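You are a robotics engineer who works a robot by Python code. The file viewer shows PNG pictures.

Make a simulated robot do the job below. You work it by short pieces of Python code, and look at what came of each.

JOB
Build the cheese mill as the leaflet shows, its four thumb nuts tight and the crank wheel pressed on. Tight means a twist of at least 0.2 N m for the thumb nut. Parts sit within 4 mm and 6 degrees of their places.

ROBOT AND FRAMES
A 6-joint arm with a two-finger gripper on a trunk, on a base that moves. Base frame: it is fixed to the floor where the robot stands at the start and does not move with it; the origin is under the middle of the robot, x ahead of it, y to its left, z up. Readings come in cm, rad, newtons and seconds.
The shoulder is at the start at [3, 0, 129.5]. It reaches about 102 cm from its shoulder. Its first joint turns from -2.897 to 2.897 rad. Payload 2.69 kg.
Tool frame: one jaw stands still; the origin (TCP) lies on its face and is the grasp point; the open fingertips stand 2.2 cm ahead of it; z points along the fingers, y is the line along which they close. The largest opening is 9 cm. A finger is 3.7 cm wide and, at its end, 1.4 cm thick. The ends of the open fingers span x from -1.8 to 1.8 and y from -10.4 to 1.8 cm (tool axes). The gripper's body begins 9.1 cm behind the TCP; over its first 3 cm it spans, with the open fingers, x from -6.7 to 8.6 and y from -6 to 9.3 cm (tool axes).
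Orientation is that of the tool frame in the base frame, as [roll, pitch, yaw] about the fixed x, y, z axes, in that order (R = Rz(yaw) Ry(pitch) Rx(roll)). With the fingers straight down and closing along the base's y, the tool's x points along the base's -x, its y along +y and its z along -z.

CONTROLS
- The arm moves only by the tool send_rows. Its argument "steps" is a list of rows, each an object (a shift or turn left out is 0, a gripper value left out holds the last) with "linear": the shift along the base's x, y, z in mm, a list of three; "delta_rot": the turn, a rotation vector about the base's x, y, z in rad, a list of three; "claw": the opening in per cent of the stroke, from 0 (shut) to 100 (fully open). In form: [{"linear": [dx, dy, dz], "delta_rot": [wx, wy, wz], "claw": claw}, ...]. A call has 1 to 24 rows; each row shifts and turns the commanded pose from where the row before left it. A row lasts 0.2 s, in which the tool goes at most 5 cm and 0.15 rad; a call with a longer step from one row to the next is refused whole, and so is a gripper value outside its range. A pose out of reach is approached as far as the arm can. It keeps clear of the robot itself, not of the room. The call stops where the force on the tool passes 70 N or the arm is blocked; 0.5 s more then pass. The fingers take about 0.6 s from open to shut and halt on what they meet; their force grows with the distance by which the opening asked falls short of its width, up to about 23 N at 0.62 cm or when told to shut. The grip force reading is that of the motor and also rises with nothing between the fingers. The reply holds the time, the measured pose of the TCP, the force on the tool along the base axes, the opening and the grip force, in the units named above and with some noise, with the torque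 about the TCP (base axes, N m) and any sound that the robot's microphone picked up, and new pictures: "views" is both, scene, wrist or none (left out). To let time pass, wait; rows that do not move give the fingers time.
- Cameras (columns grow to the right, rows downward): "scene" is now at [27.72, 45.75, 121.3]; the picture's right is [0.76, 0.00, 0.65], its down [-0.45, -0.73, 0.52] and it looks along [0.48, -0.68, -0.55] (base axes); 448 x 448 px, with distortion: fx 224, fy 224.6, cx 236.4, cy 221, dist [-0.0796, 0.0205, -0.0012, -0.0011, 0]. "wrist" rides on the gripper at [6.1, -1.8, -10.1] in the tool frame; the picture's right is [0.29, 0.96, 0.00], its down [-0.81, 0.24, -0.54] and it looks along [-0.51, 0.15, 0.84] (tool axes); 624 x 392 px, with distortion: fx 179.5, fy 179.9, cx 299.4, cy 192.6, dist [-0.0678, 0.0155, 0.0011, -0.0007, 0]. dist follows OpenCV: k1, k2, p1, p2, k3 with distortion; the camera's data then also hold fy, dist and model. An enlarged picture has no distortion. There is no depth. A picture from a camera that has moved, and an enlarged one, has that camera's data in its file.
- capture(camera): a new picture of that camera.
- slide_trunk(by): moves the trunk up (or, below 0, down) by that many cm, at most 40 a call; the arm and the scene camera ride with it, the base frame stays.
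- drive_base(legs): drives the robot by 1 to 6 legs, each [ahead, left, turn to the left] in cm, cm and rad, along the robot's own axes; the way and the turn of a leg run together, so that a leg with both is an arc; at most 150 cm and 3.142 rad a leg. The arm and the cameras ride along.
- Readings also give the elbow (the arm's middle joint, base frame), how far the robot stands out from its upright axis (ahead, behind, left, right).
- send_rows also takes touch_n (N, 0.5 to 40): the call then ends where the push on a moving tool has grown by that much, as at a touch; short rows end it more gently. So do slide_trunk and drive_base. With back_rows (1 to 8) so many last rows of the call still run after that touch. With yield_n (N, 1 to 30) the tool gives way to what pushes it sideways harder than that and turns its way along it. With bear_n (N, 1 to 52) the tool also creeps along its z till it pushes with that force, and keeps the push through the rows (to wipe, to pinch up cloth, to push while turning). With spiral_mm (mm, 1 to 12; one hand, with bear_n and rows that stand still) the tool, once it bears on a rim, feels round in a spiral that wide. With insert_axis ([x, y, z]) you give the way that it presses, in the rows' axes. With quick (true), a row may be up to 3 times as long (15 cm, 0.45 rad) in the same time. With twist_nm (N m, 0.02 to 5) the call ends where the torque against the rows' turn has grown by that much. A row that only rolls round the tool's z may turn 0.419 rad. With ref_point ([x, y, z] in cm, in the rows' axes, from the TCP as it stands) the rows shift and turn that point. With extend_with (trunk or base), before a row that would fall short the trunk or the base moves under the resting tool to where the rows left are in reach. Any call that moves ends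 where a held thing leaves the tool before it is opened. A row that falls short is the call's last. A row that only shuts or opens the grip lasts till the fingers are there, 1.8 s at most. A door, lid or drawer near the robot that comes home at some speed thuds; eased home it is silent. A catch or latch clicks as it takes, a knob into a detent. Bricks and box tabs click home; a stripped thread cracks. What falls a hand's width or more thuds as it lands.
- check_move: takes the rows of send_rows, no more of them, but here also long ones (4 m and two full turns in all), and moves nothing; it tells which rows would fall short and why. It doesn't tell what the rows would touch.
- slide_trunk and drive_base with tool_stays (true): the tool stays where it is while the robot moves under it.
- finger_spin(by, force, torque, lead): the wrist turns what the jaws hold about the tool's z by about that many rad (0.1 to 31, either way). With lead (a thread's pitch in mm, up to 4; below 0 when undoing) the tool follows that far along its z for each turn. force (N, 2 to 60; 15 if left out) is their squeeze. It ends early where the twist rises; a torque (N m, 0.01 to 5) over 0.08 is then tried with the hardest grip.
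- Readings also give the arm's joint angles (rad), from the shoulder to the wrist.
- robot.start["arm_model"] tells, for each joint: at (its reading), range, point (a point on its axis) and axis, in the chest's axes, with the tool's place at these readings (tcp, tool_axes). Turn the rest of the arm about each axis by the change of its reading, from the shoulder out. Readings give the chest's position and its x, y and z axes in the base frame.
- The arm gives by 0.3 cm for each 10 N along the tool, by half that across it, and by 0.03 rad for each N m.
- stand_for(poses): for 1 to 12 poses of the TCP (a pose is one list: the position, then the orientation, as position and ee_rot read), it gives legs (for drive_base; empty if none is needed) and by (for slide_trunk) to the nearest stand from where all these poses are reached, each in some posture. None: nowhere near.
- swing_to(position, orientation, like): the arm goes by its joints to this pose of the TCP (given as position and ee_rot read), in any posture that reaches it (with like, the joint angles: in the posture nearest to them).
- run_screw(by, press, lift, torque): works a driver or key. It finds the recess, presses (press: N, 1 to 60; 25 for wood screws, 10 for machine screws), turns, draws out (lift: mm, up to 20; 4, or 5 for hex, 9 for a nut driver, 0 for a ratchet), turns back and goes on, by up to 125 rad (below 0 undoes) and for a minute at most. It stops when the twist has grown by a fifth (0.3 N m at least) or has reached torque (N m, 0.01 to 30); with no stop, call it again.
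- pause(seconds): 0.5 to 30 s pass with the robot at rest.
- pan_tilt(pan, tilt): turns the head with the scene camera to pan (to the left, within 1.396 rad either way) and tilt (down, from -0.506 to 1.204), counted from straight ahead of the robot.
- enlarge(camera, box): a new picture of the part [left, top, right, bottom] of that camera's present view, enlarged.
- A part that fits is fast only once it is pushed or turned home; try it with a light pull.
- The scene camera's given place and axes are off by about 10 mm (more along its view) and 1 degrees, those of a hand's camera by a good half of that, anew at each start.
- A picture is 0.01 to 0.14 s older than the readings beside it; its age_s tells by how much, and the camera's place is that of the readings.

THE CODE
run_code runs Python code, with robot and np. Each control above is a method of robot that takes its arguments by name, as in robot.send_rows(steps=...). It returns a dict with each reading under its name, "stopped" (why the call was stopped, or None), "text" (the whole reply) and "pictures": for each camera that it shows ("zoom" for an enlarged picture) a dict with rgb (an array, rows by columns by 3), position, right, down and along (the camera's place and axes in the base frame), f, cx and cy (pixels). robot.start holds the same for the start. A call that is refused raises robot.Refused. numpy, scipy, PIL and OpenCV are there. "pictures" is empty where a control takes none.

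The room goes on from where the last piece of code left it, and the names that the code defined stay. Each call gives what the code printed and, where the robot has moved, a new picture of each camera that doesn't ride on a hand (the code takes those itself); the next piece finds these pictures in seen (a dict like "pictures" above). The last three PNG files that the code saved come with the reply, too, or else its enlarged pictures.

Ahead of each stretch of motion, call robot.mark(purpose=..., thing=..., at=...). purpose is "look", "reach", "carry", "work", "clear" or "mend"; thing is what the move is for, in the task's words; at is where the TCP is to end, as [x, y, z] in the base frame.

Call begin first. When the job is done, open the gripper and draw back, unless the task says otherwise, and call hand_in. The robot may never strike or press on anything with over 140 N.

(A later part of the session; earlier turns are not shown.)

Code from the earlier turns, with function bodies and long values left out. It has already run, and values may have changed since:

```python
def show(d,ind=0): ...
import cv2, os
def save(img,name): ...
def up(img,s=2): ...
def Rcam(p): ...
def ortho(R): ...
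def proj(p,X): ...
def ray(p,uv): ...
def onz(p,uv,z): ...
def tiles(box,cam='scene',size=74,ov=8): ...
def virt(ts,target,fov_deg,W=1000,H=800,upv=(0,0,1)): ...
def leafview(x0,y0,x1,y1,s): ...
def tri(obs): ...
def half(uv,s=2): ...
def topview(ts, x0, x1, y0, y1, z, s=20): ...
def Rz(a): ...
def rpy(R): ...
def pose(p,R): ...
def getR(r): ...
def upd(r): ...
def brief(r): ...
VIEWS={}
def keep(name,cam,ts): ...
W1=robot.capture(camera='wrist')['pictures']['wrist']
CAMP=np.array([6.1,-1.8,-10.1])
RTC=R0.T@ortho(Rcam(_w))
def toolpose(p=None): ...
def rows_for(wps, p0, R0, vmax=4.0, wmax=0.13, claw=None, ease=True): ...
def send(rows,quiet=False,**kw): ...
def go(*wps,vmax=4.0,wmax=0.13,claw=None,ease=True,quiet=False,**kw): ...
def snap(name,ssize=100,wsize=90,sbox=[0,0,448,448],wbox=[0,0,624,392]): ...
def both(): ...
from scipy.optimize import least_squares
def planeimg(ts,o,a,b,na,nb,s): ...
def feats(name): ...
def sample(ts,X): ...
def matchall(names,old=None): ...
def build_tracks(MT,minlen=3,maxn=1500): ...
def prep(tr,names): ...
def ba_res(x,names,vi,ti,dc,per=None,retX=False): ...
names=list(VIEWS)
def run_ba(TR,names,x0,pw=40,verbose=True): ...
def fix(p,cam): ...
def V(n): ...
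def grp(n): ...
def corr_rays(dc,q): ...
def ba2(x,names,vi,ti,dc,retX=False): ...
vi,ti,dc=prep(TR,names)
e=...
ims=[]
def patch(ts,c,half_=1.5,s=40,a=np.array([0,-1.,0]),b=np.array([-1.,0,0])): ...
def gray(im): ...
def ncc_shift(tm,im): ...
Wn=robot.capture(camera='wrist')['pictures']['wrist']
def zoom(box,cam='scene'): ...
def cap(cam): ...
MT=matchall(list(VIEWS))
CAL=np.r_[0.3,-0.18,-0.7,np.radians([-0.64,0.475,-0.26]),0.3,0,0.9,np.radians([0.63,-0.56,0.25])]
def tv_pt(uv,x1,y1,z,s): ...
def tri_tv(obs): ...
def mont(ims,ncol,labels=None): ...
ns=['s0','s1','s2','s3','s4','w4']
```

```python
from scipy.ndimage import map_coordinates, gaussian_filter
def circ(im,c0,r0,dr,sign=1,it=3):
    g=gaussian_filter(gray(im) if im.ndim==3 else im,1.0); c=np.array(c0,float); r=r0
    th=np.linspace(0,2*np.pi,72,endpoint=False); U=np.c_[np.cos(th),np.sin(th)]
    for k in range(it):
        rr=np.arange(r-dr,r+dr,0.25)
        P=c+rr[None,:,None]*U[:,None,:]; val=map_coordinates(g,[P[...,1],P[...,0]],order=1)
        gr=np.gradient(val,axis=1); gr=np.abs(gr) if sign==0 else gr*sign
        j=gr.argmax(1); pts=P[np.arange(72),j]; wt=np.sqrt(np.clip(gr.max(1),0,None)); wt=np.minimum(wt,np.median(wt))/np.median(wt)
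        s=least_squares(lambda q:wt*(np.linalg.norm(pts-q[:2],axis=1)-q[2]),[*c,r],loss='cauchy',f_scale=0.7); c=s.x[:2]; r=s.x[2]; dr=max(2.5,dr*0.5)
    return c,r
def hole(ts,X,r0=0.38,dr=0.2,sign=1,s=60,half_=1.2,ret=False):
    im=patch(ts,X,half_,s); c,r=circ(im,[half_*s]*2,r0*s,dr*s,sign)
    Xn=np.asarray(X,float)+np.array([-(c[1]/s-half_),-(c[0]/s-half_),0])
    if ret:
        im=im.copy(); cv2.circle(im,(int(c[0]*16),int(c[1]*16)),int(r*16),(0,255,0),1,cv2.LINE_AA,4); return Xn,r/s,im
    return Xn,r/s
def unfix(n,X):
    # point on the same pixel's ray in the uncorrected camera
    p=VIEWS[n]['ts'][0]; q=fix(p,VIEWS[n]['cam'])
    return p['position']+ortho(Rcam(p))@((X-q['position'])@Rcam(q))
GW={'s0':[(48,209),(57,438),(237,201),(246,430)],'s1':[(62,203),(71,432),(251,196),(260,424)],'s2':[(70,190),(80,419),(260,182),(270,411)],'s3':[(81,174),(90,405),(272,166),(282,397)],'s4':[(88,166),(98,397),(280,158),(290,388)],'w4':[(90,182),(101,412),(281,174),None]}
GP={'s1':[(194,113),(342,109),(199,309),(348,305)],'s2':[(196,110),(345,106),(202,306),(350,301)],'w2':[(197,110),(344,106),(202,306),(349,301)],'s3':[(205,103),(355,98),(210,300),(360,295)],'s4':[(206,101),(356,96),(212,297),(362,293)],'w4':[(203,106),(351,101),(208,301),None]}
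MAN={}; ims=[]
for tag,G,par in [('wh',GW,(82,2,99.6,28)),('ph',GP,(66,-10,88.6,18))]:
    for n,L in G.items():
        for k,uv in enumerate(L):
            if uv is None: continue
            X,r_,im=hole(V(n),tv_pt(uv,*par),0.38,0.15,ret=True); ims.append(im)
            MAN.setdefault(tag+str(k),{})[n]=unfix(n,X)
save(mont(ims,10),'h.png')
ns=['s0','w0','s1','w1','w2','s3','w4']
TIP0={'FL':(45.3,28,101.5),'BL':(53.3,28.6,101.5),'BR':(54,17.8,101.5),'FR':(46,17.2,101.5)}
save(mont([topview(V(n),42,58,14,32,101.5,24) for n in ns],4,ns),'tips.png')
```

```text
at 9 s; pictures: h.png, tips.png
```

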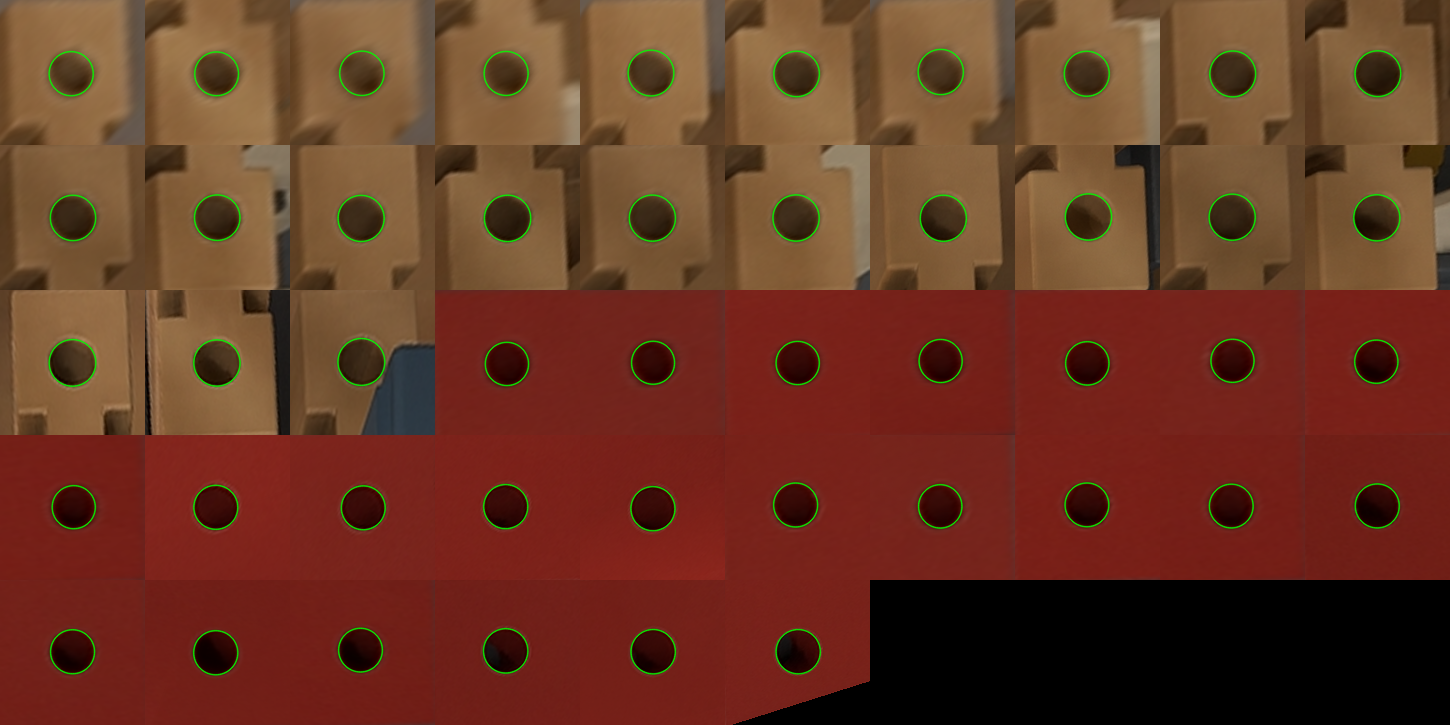

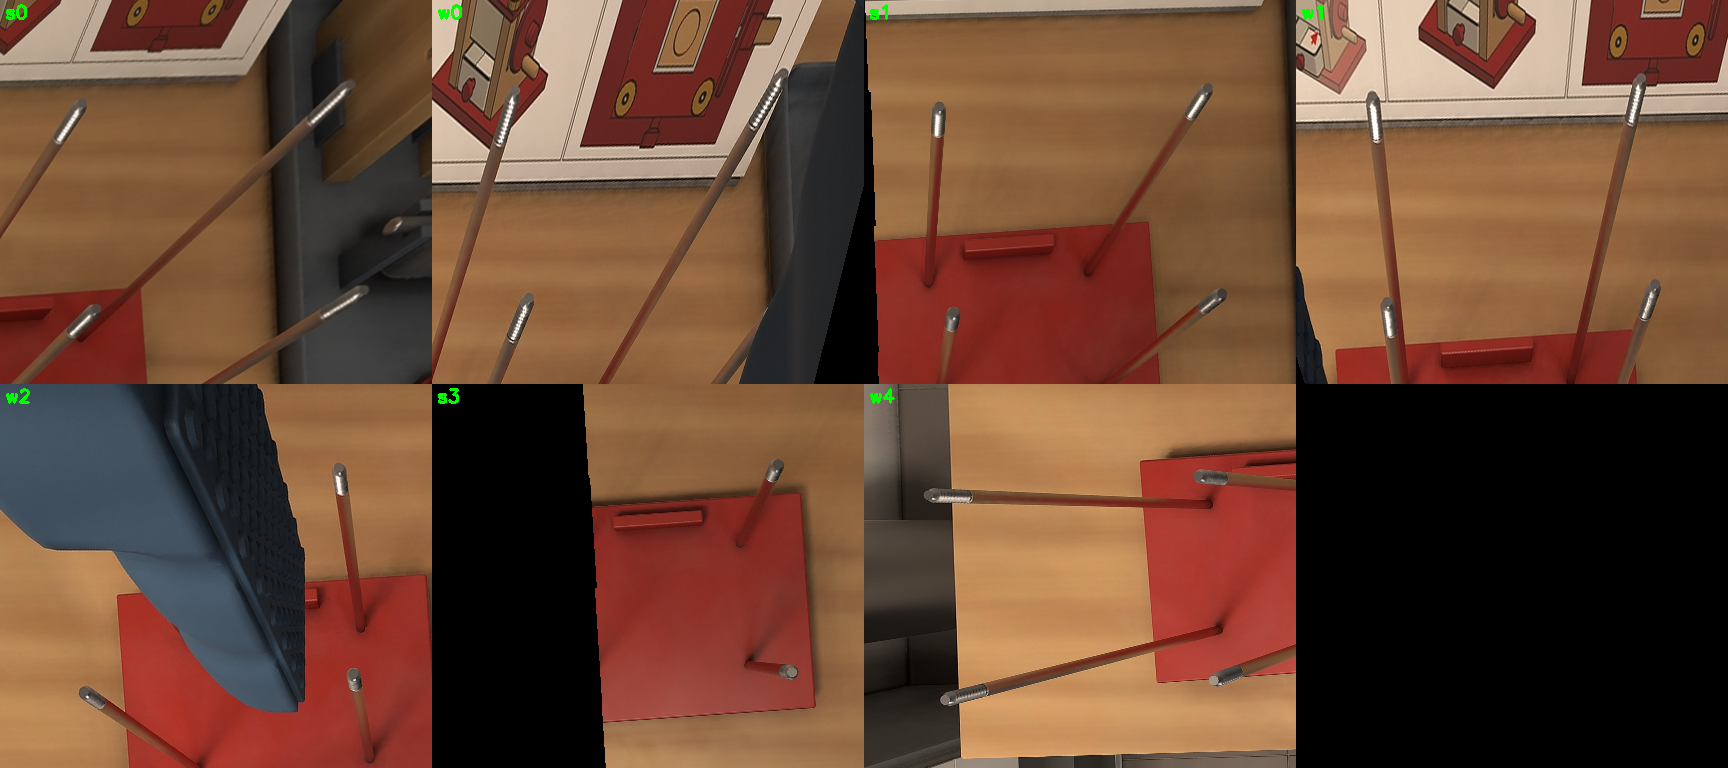

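```python
GT={'s0':dict(BL=(81,106),BR=(348,87),FL=(95,311),FR=(362,290)),'w0':dict(BL=(82,92),BR=(350,74),FL=(96,298)),'s1':dict(BL=(75,107),BR=(343,90),FL=(89,312),FR=(357,294)),'w1':dict(BL=(76,96),BR=(344,79),FL=(91,302),FR=(359,285)),'w2':dict(BR=(339,84),FL=(85,307),FR=(353,289)),'s3':dict(BR=(346,80),FR=(360,288)),'w4':dict(BL=(66,111),BR=(335,93),FL=(82,315),FR=(351,296))}
ims=[];lab=[];TP=[]
for n,d in GT.items():
    for k,uv in d.items():
        X=tv_pt(uv,58,32,101.5,24); im=patch(V(n),X,0.7,140); cv2.drawMarker(im,(98,98),(0,255,0),cv2.MARKER_CROSS,8,1)
        cv2.circle(im,(98,98),int(0.2*140),(0,255,0),1)
        ims.append(im); lab.append(n+k); TP.append((n,k,X))
save(mont(ims,8,lab),'tips.png')
```

```text
at 9 s; pictures: tips.png
```

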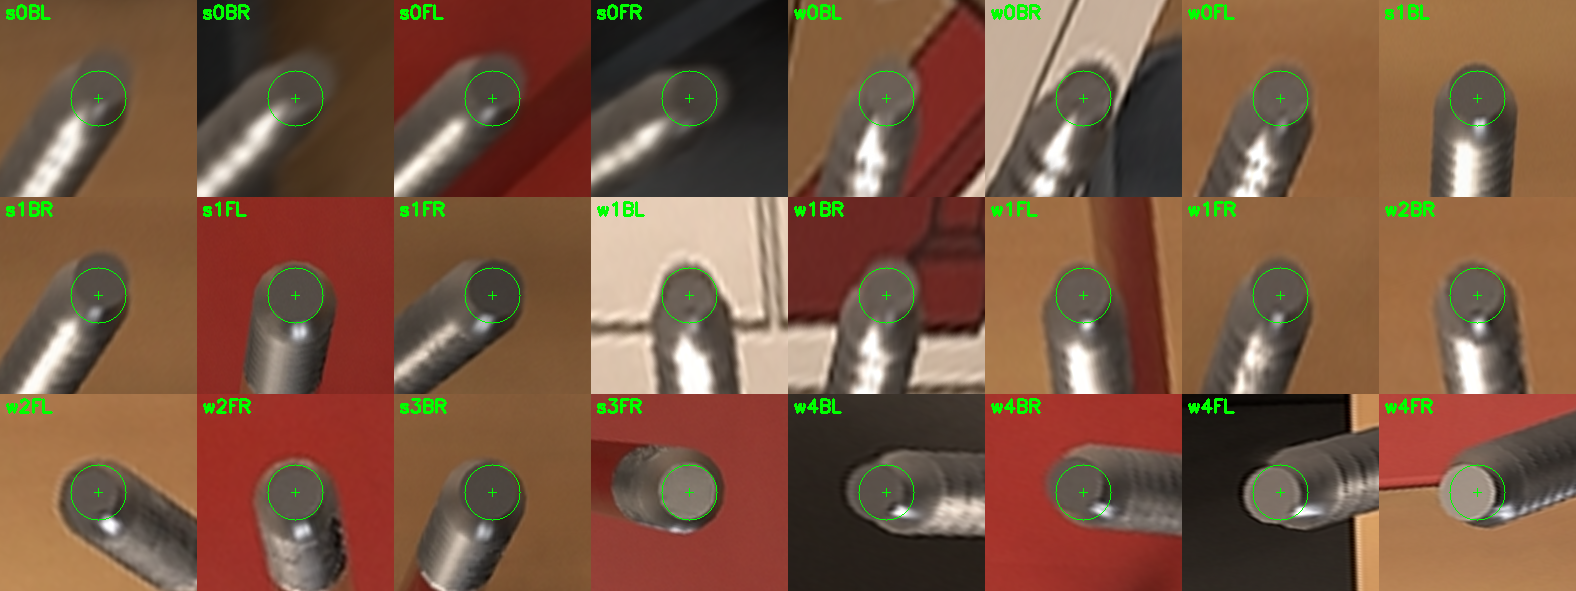

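```python
off=[(8,-20),(15,-18),(7,-16),(13,-7),(5,-14),(7,-9),(4,-8),(-1,-8),(2,-15),(0,-6),(3,-8),(-1,-6),(3,-10),(-2,-5),(-1,-10),(-3,-6),(-9,-4),(0,-7),(3,-5),(0,0),(-11,-2),(-9,-7),(-8,2),(-9,0)]
for (n,k,X),o in zip(TP,off):
    MAN.setdefault('tip'+k,{})[n]=unfix(n,X+np.array([-o[1],-o[0],0])/140)
TRall=build_tracks(MT)
def stop_of(n): return {'s3':'2'}.get(n,n[1:])
def solve(TRa,MAN,x0,nsub=400,wman=4,sp_=0.05,sr=0.001,prior=(0.4,0.7),verbose=True,free_f=False):
    rng=np.random.default_rng(0); names=list(VIEWS)
    vi,ti,dc=prep(TRa,names); e=ba_res(x0,names,vi,ti,dc); en=np.linalg.norm(e,axis=1); bad=np.zeros(len(TRa),bool); bad[ti[en>6]]=True
    good=[T for T,b in zip(TRa,bad) if not b]; good.sort(key=lambda T:-len(T)+rng.random()*4); good=good[:nsub]
    mk=[k for k in MAN if len(MAN[k])>1]
    TRs=[list(MAN[k].items()) for k in mk]+good; vi,ti,dc=prep(TRs,names); wt=np.where(ti<len(mk),wman,1.0)[:,None]
    used=sorted(set(stop_of(names[j]) for j in set(vi))); si=np.array([used.index(stop_of(n)) if stop_of(n) in used else -1 for n in names])
    def res(z,retX=False):
        per=np.vstack([z[14:].reshape(-1,6),np.zeros((1,6))])[si]
        isw=np.array([VIEWS[n]['cam']=='wrist' for n in names])[vi]
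        d=dc.copy(); d[:,:2]*=(1+np.where(isw,z[12],z[13]))[:,None]; d/=np.linalg.norm(d,axis=1,keepdims=True)
        return ba_res(z[:12],names,vi,ti,d,per,retX)
    def f(z):
        e=res(z); en=np.linalg.norm(e,axis=1,keepdims=True); e=e/np.sqrt(np.sqrt(1+en**2))*wt; per=z[14:].reshape(-1,6)
        return np.r_[e.ravel(),z[:3]/prior[0],z[6:9]/prior[1],z[12:14]*(1 if free_f else 1e6),per[:,:3].ravel()/sp_,per[:,3:].ravel()/sr]
    s=least_squares(f,np.r_[x0,0,0,np.zeros(6*len(used))],x_scale=[1,1,1,.02,.02,.02]*2+[.01,.01]+[.1,.1,.1,.002,.002,.002]*len(used),max_nfev=25); z=s.x
    e,X=res(z,True); en=np.linalg.norm(e,axis=1)
    print('W',z[:3],np.degrees(z[3:6]),'S',z[6:9],np.degrees(z[9:12]),'f%',z[12:14]*100,'med',np.median(en[ti>=len(mk)]).round(2),'man',np.median(en[ti<len(mk)]).round(2),en[ti<len(mk)].max().round(2))
    if verbose:
        for u,pp in zip(used,z[14:].reshape(-1,6)): print(' stop',u,pp[:3],pp[3:]*1000)
    return z,{k:X[i] for i,k in enumerate(mk)}
z,PT=solve(TRall,MAN,CAL,sp_=0.001,sr=0.00001,verbose=False)
z,PT=solve(TRall,MAN,CAL,sp_=0.001,sr=0.00001,verbose=False,free_f=True)
z,PT=solve(TRall,MAN,CAL)
for k,v_ in PT.items(): print(k,v_)
```

```text
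W [-0.491 -0.46   0.425] [-0.331  0.317 -0.301] S [ 0.073 -0.286  2.466] [ 0.558 -0.602  0.176] f% [ 0. -0.] med 0.43 man 0.3 3.11
W [-0.507 -0.431  0.496] [-0.303  0.36  -0.306] S [ 0.078 -0.278  2.429] [ 0.563 -0.583  0.19 ] f% [ 0.326 -0.075] med 0.42 man 0.34 3.08
W [-0.105 -0.32   0.552] [-0.228  0.294 -0.388] S [ 0.105 -0.629  2.212] [ 0.533 -0.644  0.052] f% [ 0. -0.] med 0.36 man 0.35 1.56
 stop 0 [ 0.008 -0.015 -0.004] [-0.299 -0.292 -0.588]
 stop 1 [-0.031 -0.022  0.033] [ 0.632 -0.828  0.366]
 stop 2 [-0.004  0.041 -0.067] [-1.725 -0.536 -0.338]
 stop 4 [ 0.028 -0.004  0.039] [ 2.017  1.807 -0.619]
wh0 [76.577 -1.548 97.753]
wh1 [68.192 -1.937 97.75 ]
wh2 [76.889 -8.527 97.764]
wh3 [68.51  -8.921 97.76 ]
ph0 [ 60.62  -21.814  87.144]
ph1 [ 60.89  -30.199  87.142]
ph2 [ 49.645 -22.181  87.136]
ph3 [ 49.912 -30.52   87.163]
tipBL [ 53.891  28.42  100.699]
tipBR [ 54.663  17.446 100.712]
tipFL [ 45.526  27.835 100.706]
tipFR [ 46.296  16.868 100.717]
at 9 s; pictures: none, as the robot has not moved
```

```python
CAL=z[:12].copy()
print('wrist cam in tool',CAMP+RTC@CAL[:3])
tp,tR=toolpose(VIEWS['w4']['ts'][0])
def T2W(X,tp_=None,tR_=None): return (tp if tp_ is None else tp_)+np.asarray(X,float)@(tR if tR_ is None else tR_).T
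def W2T(X,tp_=None,tR_=None): return (np.asarray(X,float)-(tp if tp_ is None else tp_))@(tR if tR_ is None else tR_)
print('scene cam in tool',W2T(V('s4')[0]['position']))
vw=virt(V('w4'),T2W((0,-2,-0.5)),55,1000,900,upv=tR[:,2]*-1); vs=virt(V('s4'),T2W((0,-2.5,0)),55,1000,900,upv=-tR[:,2])
def draw(p,pts,col=(0,255,0),im=None,closed=False,r=0):
    im=np.ascontiguousarray(p['rgb'].copy()) if im is None else im
    uv=proj(p,np.asarray(pts,float))
    if r:
        for q in uv.reshape(-1,2): cv2.circle(im,(int(q[0]*16),int(q[1]*16)),r*16,col,1,cv2.LINE_AA,4)
    else: cv2.polylines(im,[(uv*16).astype(np.int32)],closed,col,1,cv2.LINE_AA,4)
    return im
def gain(im,g=2.0): return (255*(im/255.)**(1/g)).astype(np.uint8)
for p,nm in[(vw,'fw.png'),(vs,'fs.png')]:
    im=gain(p['rgb'],1.6)
    draw(p,T2W([(1.85,0,2.2),(-1.85,0,2.2),(-1.85,0,-2.2),(1.85,0,-2.2)]),im=im,closed=True)
    draw(p,T2W([(0,0,0),(0,-4.07,0)]),im=im,r=4,col=(255,255,0)); save(im,nm)
```

```text
wrist cam in tool [ 6.047 -1.893 -9.462]
scene cam in tool [-4.223  4.196 -4.962]
at 9 s; pictures: fw.png, fs.png
```

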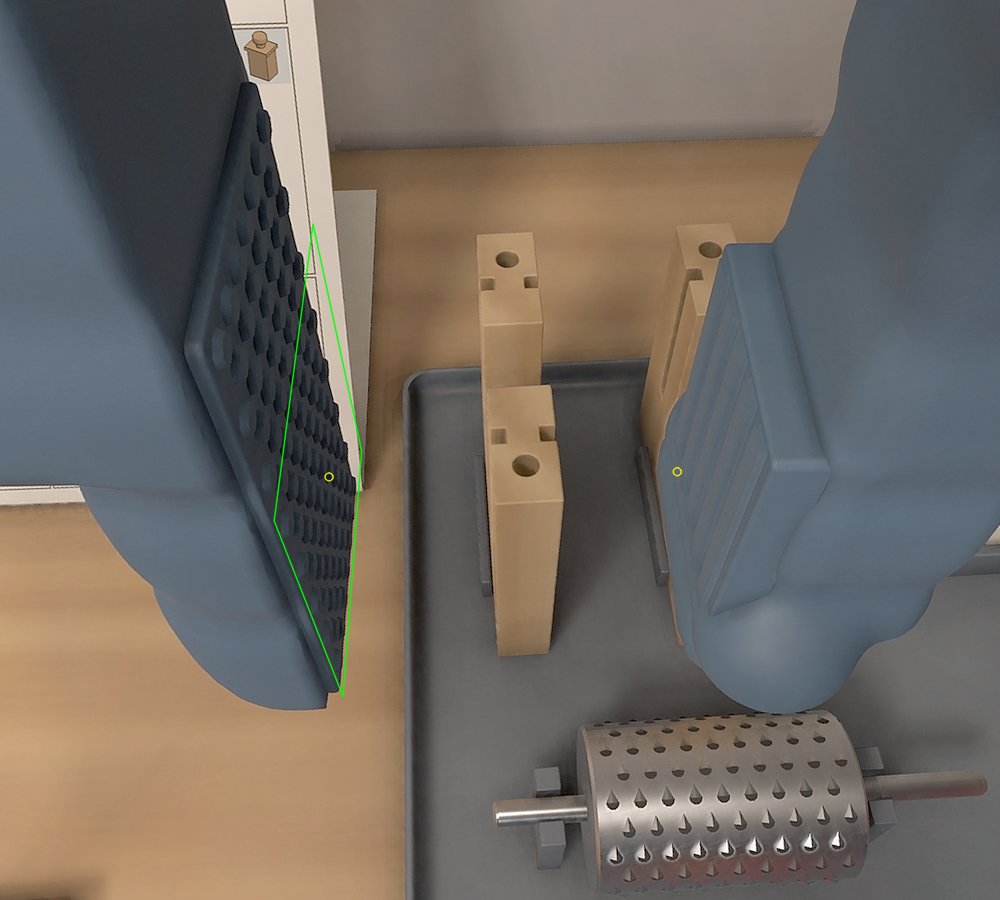

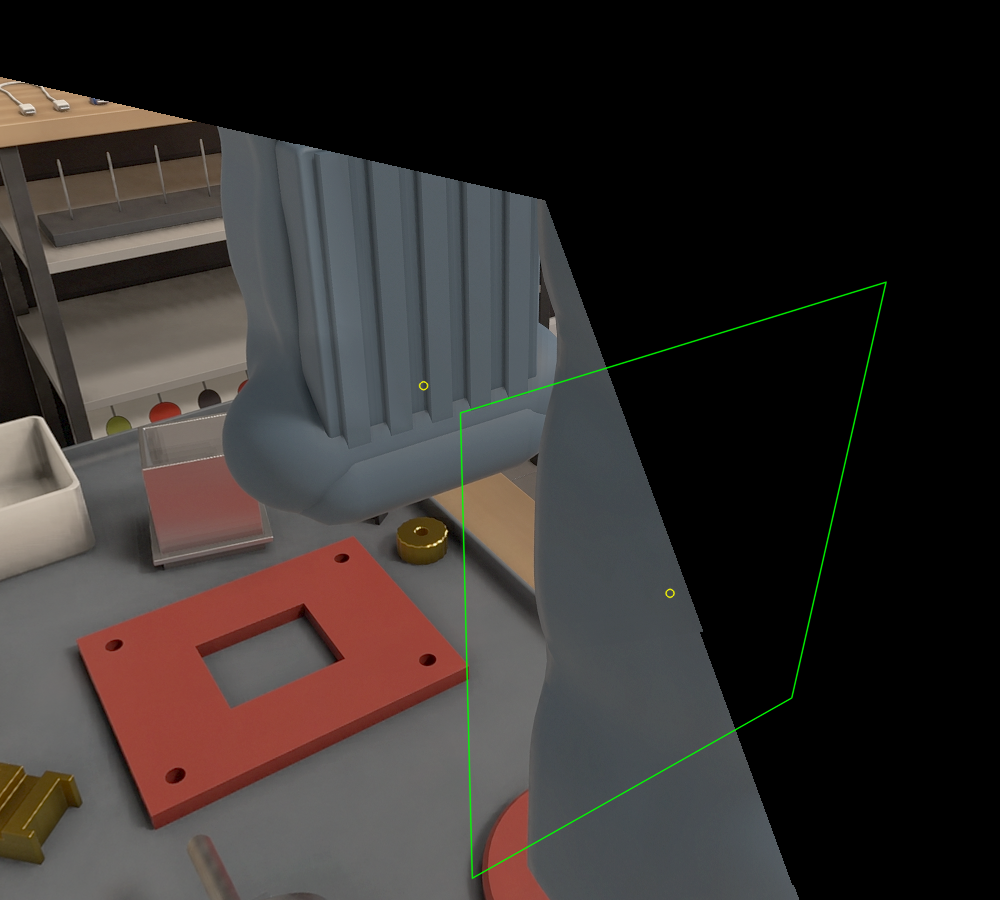

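```python
for nm,a,b in [('far top',(724,246),(305,151)),('near bottom',(709,612),(537,378))]:
    X,e_=tri([(vw,a),(vs,b)]); print(nm,W2T(X),e_)
def onplane(p,uv,o,n):
    d=ray(p,uv); t=((np.asarray(o)-p['position'])@n)/(d@n); return p['position']+d*np.asarray(t)[...,None]
for y in [0.0,0.1,0.2,0.3]:
    print(y,[W2T(onplane(vw,uv,T2W((0,y,0)),tR[:,1])) for uv in [(199,352),(254,86),(337,690),(352,478)]])
save(gain(planeimg(V('w4'),T2W((-3,0.1,-6)),tR[:,0],tR[:,2],6,10,80),2.0),'pad.png')
```

```text
far top [-0.994 -4.263 -2.621] [0.0, 0.0]
near bottom [ 1.616 -4.279  0.439] [0.03, 0.03]
0.0 [array([ 1.975,  0.   , -4.623]), array([-0.86 , -0.   , -4.609]), array([1.933, 0.   , 1.757]), array([-0.994, -0.   ,  1.603])]
0.1 [array([ 1.76 ,  0.1  , -4.368]), array([-1.224,  0.1  , -4.352]), array([1.716, 0.1  , 2.35 ]), array([-1.366,  0.1  ,  2.188])]
0.2 [array([ 1.545,  0.2  , -4.112]), array([-1.589,  0.2  , -4.096]), array([1.499, 0.2  , 2.942]), array([-1.738,  0.2  ,  2.772])]
0.3 [array([ 1.33 ,  0.3  , -3.856]), array([-1.954,  0.3  , -3.84 ]), array([1.281, 0.3  , 3.535]), array([-2.11 ,  0.3  ,  3.357])]
at 9 s; pictures: pad.png
```

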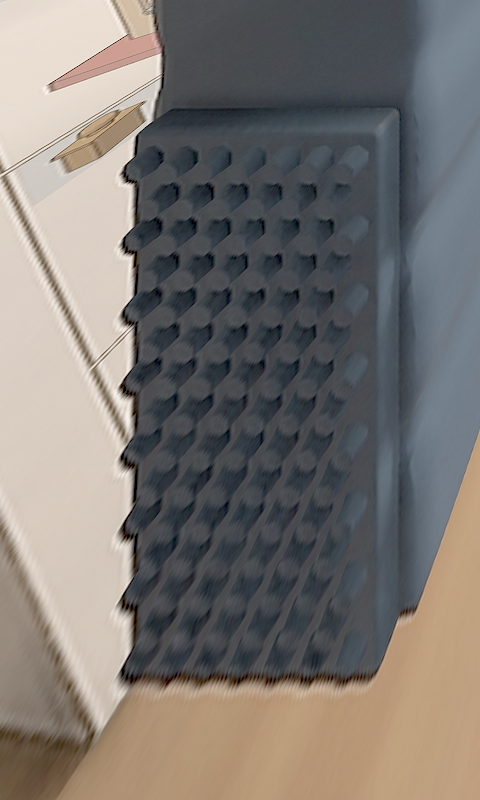

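```python
def shift_cal(dt):
    # common shift of both cameras, given in tool axes
    CAL[:3]+=RTC.T@np.asarray(dt,float)
    Rs=tR.T@ortho(Rcam(VIEWS['s4']['ts'][0])); CAL[6:9]+=Rs.T@np.asarray(dt,float)
CAL_old=CAL.copy()
shift_cal([-0.31,0,0]); print(CAL)
ims=[]
tp1,tR1=toolpose(VIEWS['w1']['ts'][0])
for ts,a,b in [([fix(W1,'wrist')]+V('w1'),tp1,tR1),(V('w4'),tp,tR)]:
    im=gain(planeimg(ts,T2W((1.3,3,-10),a,b),-b[:,1],b[:,2],16,14,45),1.6)
    for y in range(-13,4): cv2.line(im,((3-y)*45,0),((3-y)*45,8),(0,255,0),1)
    for zz in range(-10,5): cv2.line(im,(0,(zz+10)*45),(8,(zz+10)*45),(0,255,0),1)
    cv2.drawMarker(im,(135,450),(0,255,0)); ims.append(im)
save(np.hstack(ims),'jaw.png')
```

```text
[-0.194 -0.069  0.711 -0.004  0.005 -0.007  0.396 -0.691  2.298  0.009 -0.011  0.001]
at 9 s; pictures: jaw.png
```

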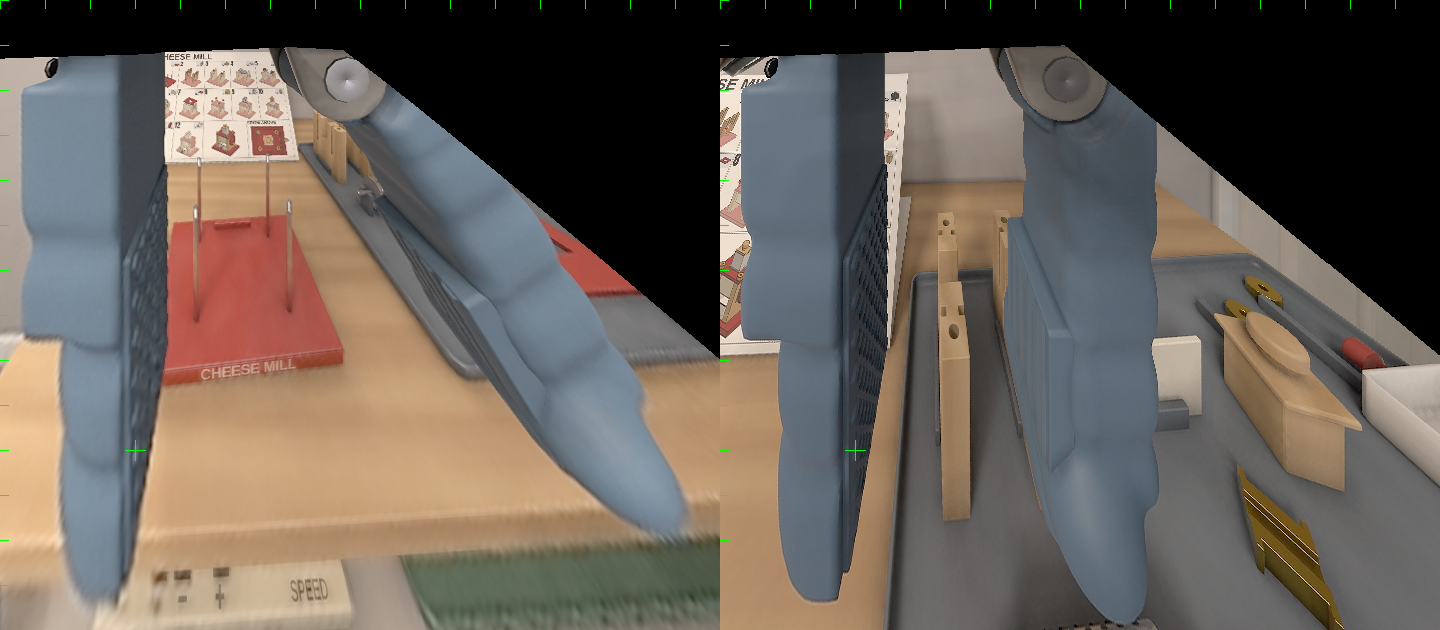

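```python
vw=virt(V('w4'),T2W((0,-4,0)),50,900,900,upv=-tR[:,2]); vs=virt(V('s4'),T2W((0,-3.5,0.5)),60,900,900,upv=-tR[:,2])
def bluemask(im):
    im=im.astype(int); return ((im[...,2]-im[...,0])>9)&((im[...,2]-im[...,0])>0.22*im[...,2])
mw=cv2.morphologyEx(bluemask(vw['rgb']).astype(np.uint8),cv2.MORPH_CLOSE,np.ones((9,9))); ms=cv2.morphologyEx(bluemask(vs['rgb']).astype(np.uint8),cv2.MORPH_CLOSE,np.ones((9,9)))
ms[vs['rgb'].sum(-1)==0]=1
xs=np.arange(0,2.6,0.1); ys=np.arange(3,-8,-0.04); zs=np.arange(-5,4,0.04)
out=[]
for xx in [0,0.8,1.2,1.5,1.8,2.1]:
    Y,Z=np.meshgrid(ys,zs); occ=np.ones(Y.shape,bool)
    for sg in(1,-1):
        X=T2W(np.stack([np.full_like(Y,sg*xx),Y,Z],-1))
        for p,m in[(vw,mw),(vs,ms)]:
            uv=proj(p,X).astype(np.float32); occ&=cv2.remap(m,uv[...,0],uv[...,1],cv2.INTER_NEAREST,borderValue=1)>0
    im=np.repeat(occ[...,None],3,-1).astype(np.uint8)*200; im=up(im,2)
    for y in range(-8,4): cv2.line(im,((3-y)*50,0),((3-y)*50,450),(255,0,0) if y==0 else (0,110,0),1)
    for zz in range(-5,5): cv2.line(im,(0,(zz+5)*50),(550,(zz+5)*50),(255,0,0) if zz==0 else (0,110,0),1)
    out.append(im)
save(mont(out,3,[0,0.8,1.2,1.5,1.8,2.1]),'hull.png')
save(np.hstack([gain(vw['rgb'],1.5),gain(vs['rgb'],1.5)]),'fv.png')
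```

```text
at 9 s; pictures: hull.png, fv.png
```

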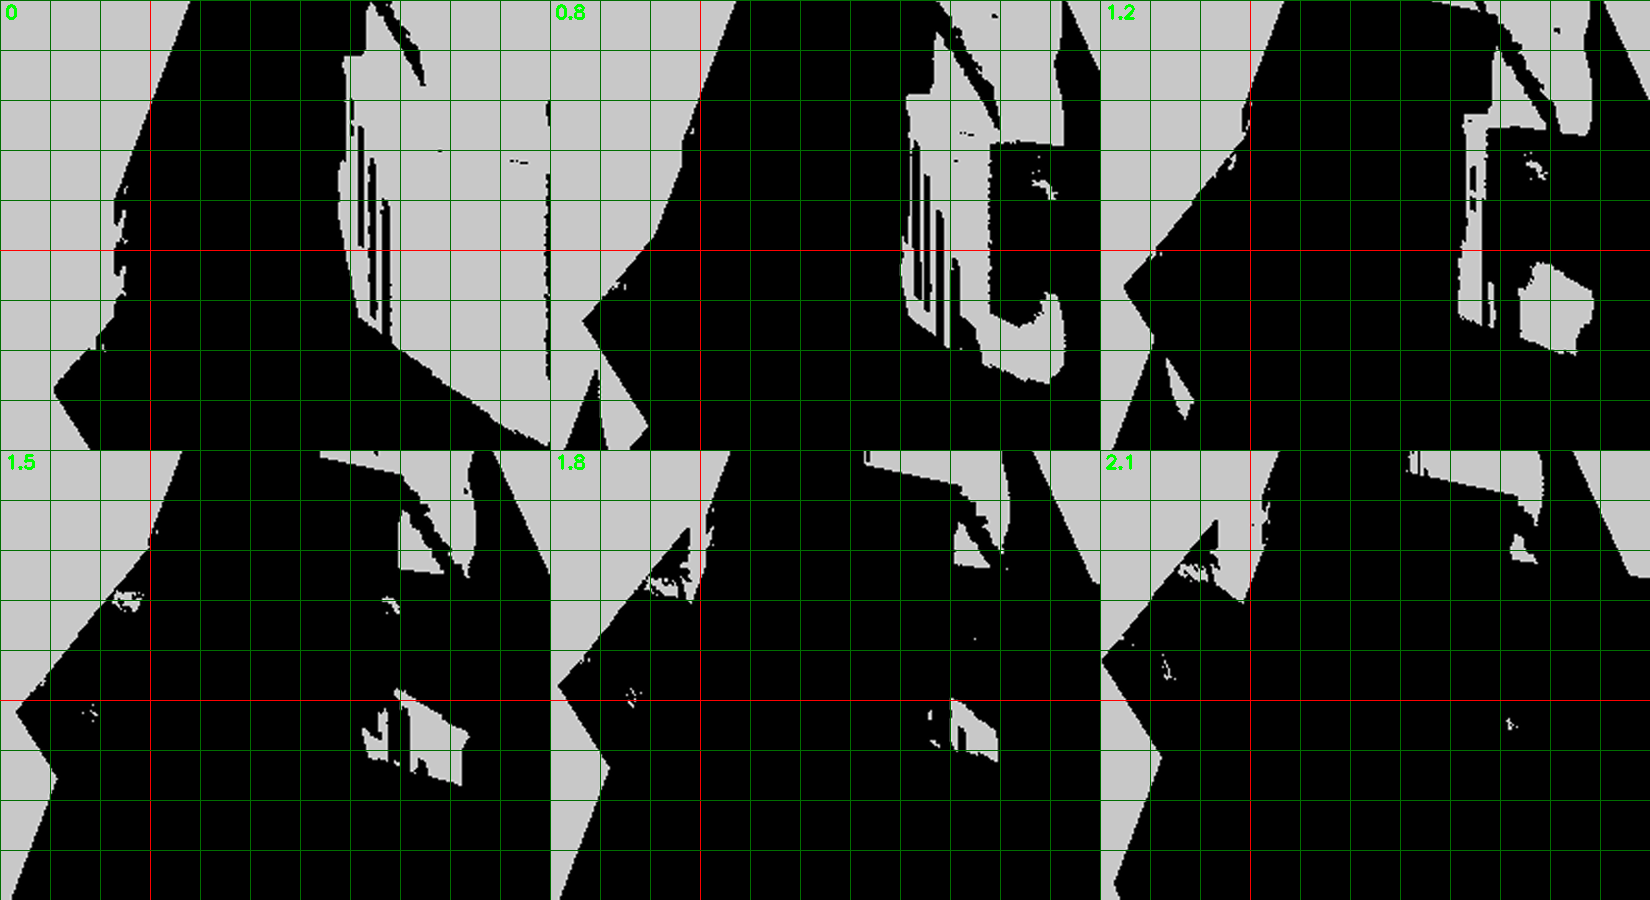

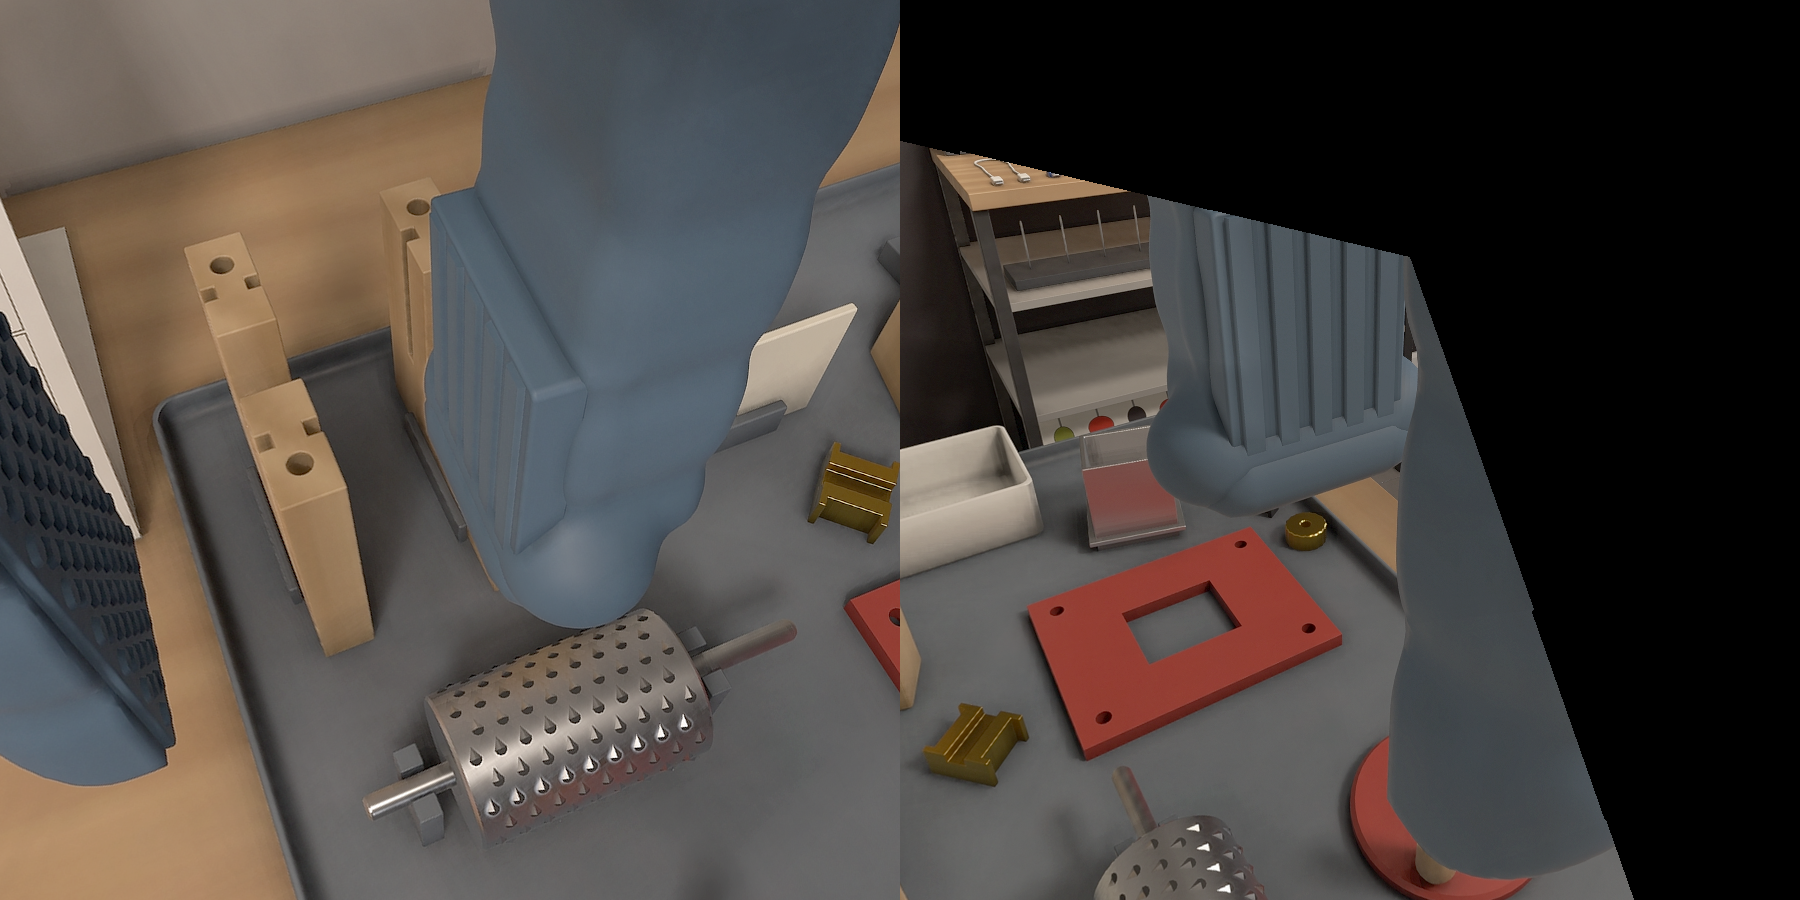

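```python
def stretch(im,lo=1,hi=99,m=None):
    g=im.astype(np.float32); a,b=np.percentile(g[m] if m is not None else g,[lo,hi]); return ((g-a)/(b-a)*255).clip(0,255).astype(np.uint8)
Ys=-4.2
a=planeimg(V('s4'),T2W((-3,Ys,-3.5)),tR[:,0],tR[:,2],6,6.5,120); b=planeimg(V('w4'),T2W((1.3,-2.5,-3.5)),-tR[:,1],tR[:,2],5,6.5,120)
out=[]
for im in (a,b):
    m=bluemask(im); im=stretch(im,1,99.5,m)
    for zz in np.arange(-3,3.1,0.5): cv2.line(im,(0,int((zz+3.5)*120)),(25 if zz%1==0 else 10,int((zz+3.5)*120)),(255,0,0) if zz==0 else (0,255,0),2)
    out.append(im)
save(np.hstack(out),'tip.png')
```

```text
at 9 s; pictures: tip.png
```

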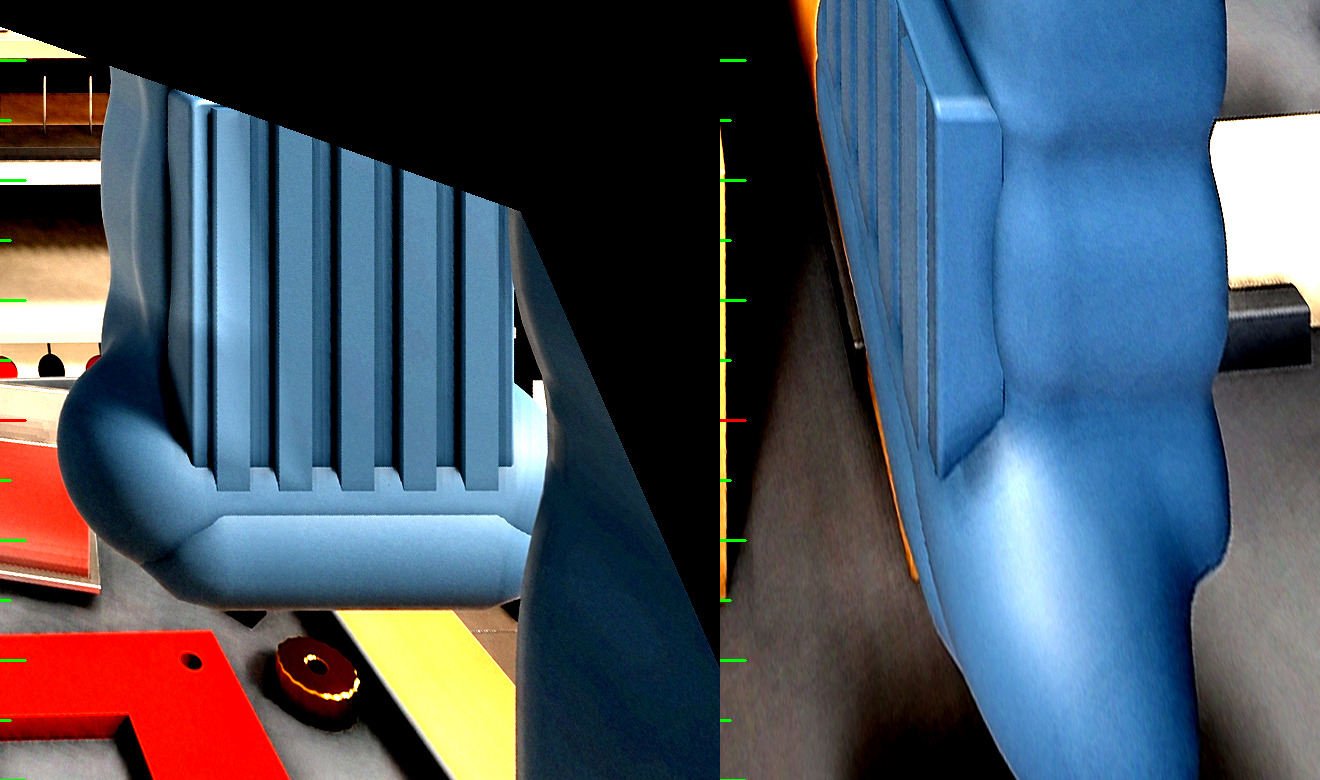

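```python
def man_tri(k):
    obs=[]
    for n,X in MAN[k].items():
        p=VIEWS[n]['ts'][0]; q=fix(p,VIEWS[n]['cam']); obs.append((q['position'],q['position']+Rcam(q)@((X-p['position'])@ortho(Rcam(p)))))
    return tri_tv(obs)
for k in PT: PT[k]=PT[k]+np.array([0.31,0,0]); print(k,PT[k],*man_tri(k))
def frame(c,yaw): return np.asarray(c,float),Rz(yaw)
def grid(im,u0,v0,s,du=1,dv=-1,step=1,lines=False):
    im=np.ascontiguousarray(im.copy()); H,Wd=im.shape[:2]
    for u in np.arange(-200,200,step):
        x_=int(round((u-u0)*du*s))
        if 0<=x_<Wd:
            cv2.line(im,(x_,0),(x_,H if lines else 10),(0,255,0),1); cv2.putText(im,'%g'%round(u,2),(x_+2,22),0,0.4,(0,255,0),1)
    for w_ in np.arange(-200,200,step):
        y_=int(round((w_-v0)*dv*s))
        if 0<=y_<H:
            cv2.line(im,(0,y_),(Wd if lines else 10,y_),(0,255,0),1); cv2.putText(im,'%g'%round(w_,2),(12,y_+4),0,0.4,(0,255,0),1)
    return im
def side(ts,c,a,u0,u1,z0,z1,s=50,g=1.3,**kw):
    # vertical plane through c along horizontal unit a; u measured from c
    o=np.array([c[0],c[1],z1])+np.asarray(a)*u0
    return grid(gain(planeimg(ts,o,np.asarray(a,float),np.array([0,0,-1.]),u1-u0,z1-z0,s),g),u0,z1,s,**kw)
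def top(ts,c,yaw,hx,hy,s=50,g=1.3,**kw):
    R=Rz(yaw); o=np.asarray(c,float)+R@np.array([hx,hy,0])
    return grid(gain(planeimg(ts,o,-R[:,1],-R[:,0],2*hy,2*hx,s),g),hy,hx,s,du=-1,dv=-1,**kw)
w1c=(PT['wh0']+PT['wh1'])/2; d=PT['wh0']-PT['wh1']; w1y=np.arctan2(d[1],d[0])
w2c=(PT['wh2']+PT['wh3'])/2; d=PT['wh2']-PT['wh3']; w2y=np.arctan2(d[1],d[0])
print(w1c,np.degrees(w1y),w2c,np.degrees(w2y))
a=side(V('s2'),w1c+Rz(w1y)@[0,1,0],Rz(w1y)[:,0],-7,7,85,99,55); b=top(V('w4'),w1c,w1y,7,2.5,55); c=top(V('s4'),w1c,w1y,7,2.5,55)
save(np.hstack([a,b,c]),'wall.png')
MC=np.mean([PT['tip'+k] for k in['FL','FR','BL','BR']],0); d=PT['tipBL']+PT['tipBR']-PT['tipFL']-PT['tipFR']; d2=PT['tipBL']+PT['tipFL']-PT['tipBR']-PT['tipFR']
print(MC,np.degrees(np.arctan2(d[1],d[0])),np.degrees(np.arctan2(-d2[0],d2[1])))
MY=(np.arctan2(d[1],d[0])+np.arctan2(-d2[0],d2[1]))/2
save(mont([top(V(n),[MC[0],MC[1],87.6],MY,9,12,30) for n in['s0','w1','w2','w4']],2),'base.png')
```

```text
wh0 [76.887 -1.548 97.753] [76.876 -1.562 97.802] [0.029 0.033 0.04  0.042 0.009 0.023]
wh1 [68.502 -1.937 97.75 ] [68.497 -1.954 97.8  ] [0.03  0.03  0.043 0.042 0.014 0.025]
wh2 [77.199 -8.527 97.764] [77.197 -8.539 97.811] [0.024 0.025 0.046 0.044 0.012 0.009]
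wh3 [68.82  -8.921 97.76 ] [68.814 -8.914 97.824] [0.015 0.034 0.046 0.045 0.009]
ph0 [ 60.93  -21.814  87.144] [ 60.966 -21.898  87.116] [0.057 0.06  0.083 0.037 0.013 0.036]
ph1 [ 61.2   -30.199  87.142] [ 61.243 -30.315  87.1  ] [0.054 0.07  0.095 0.033 0.014 0.041]
ph2 [ 49.955 -22.181  87.136] [ 49.973 -22.272  87.099] [0.059 0.07  0.09  0.03  0.018 0.042]
ph3 [ 50.222 -30.52   87.163] [ 50.232 -30.624  87.126] [0.056 0.073 0.084 0.026 0.015]
tipBL [ 54.201  28.42  100.699] [ 54.243  28.4   100.671] [0.067 0.062 0.041 0.078 0.08 ]
tipBR [ 54.973  17.446 100.712] [ 54.998  17.423 100.701] [0.063 0.065 0.032 0.073 0.069 0.02  0.06 ]
tipFL [ 45.836  27.835 100.706] [ 45.855  27.826 100.695] [0.06  0.05  0.02  0.069 0.074 0.105]
tipFR [ 46.606  16.868 100.717] [ 46.615  16.838 100.712] [0.071 0.033 0.058 0.074 0.023 0.079]
[72.694 -1.743 97.751] 2.657951133063757 [73.01  -8.724 97.762] 2.6930598563513337
[ 50.404  22.642 100.709] 3.9769043586046475 4.019309107459805
at 9 s; pictures: wall.png, base.png
```

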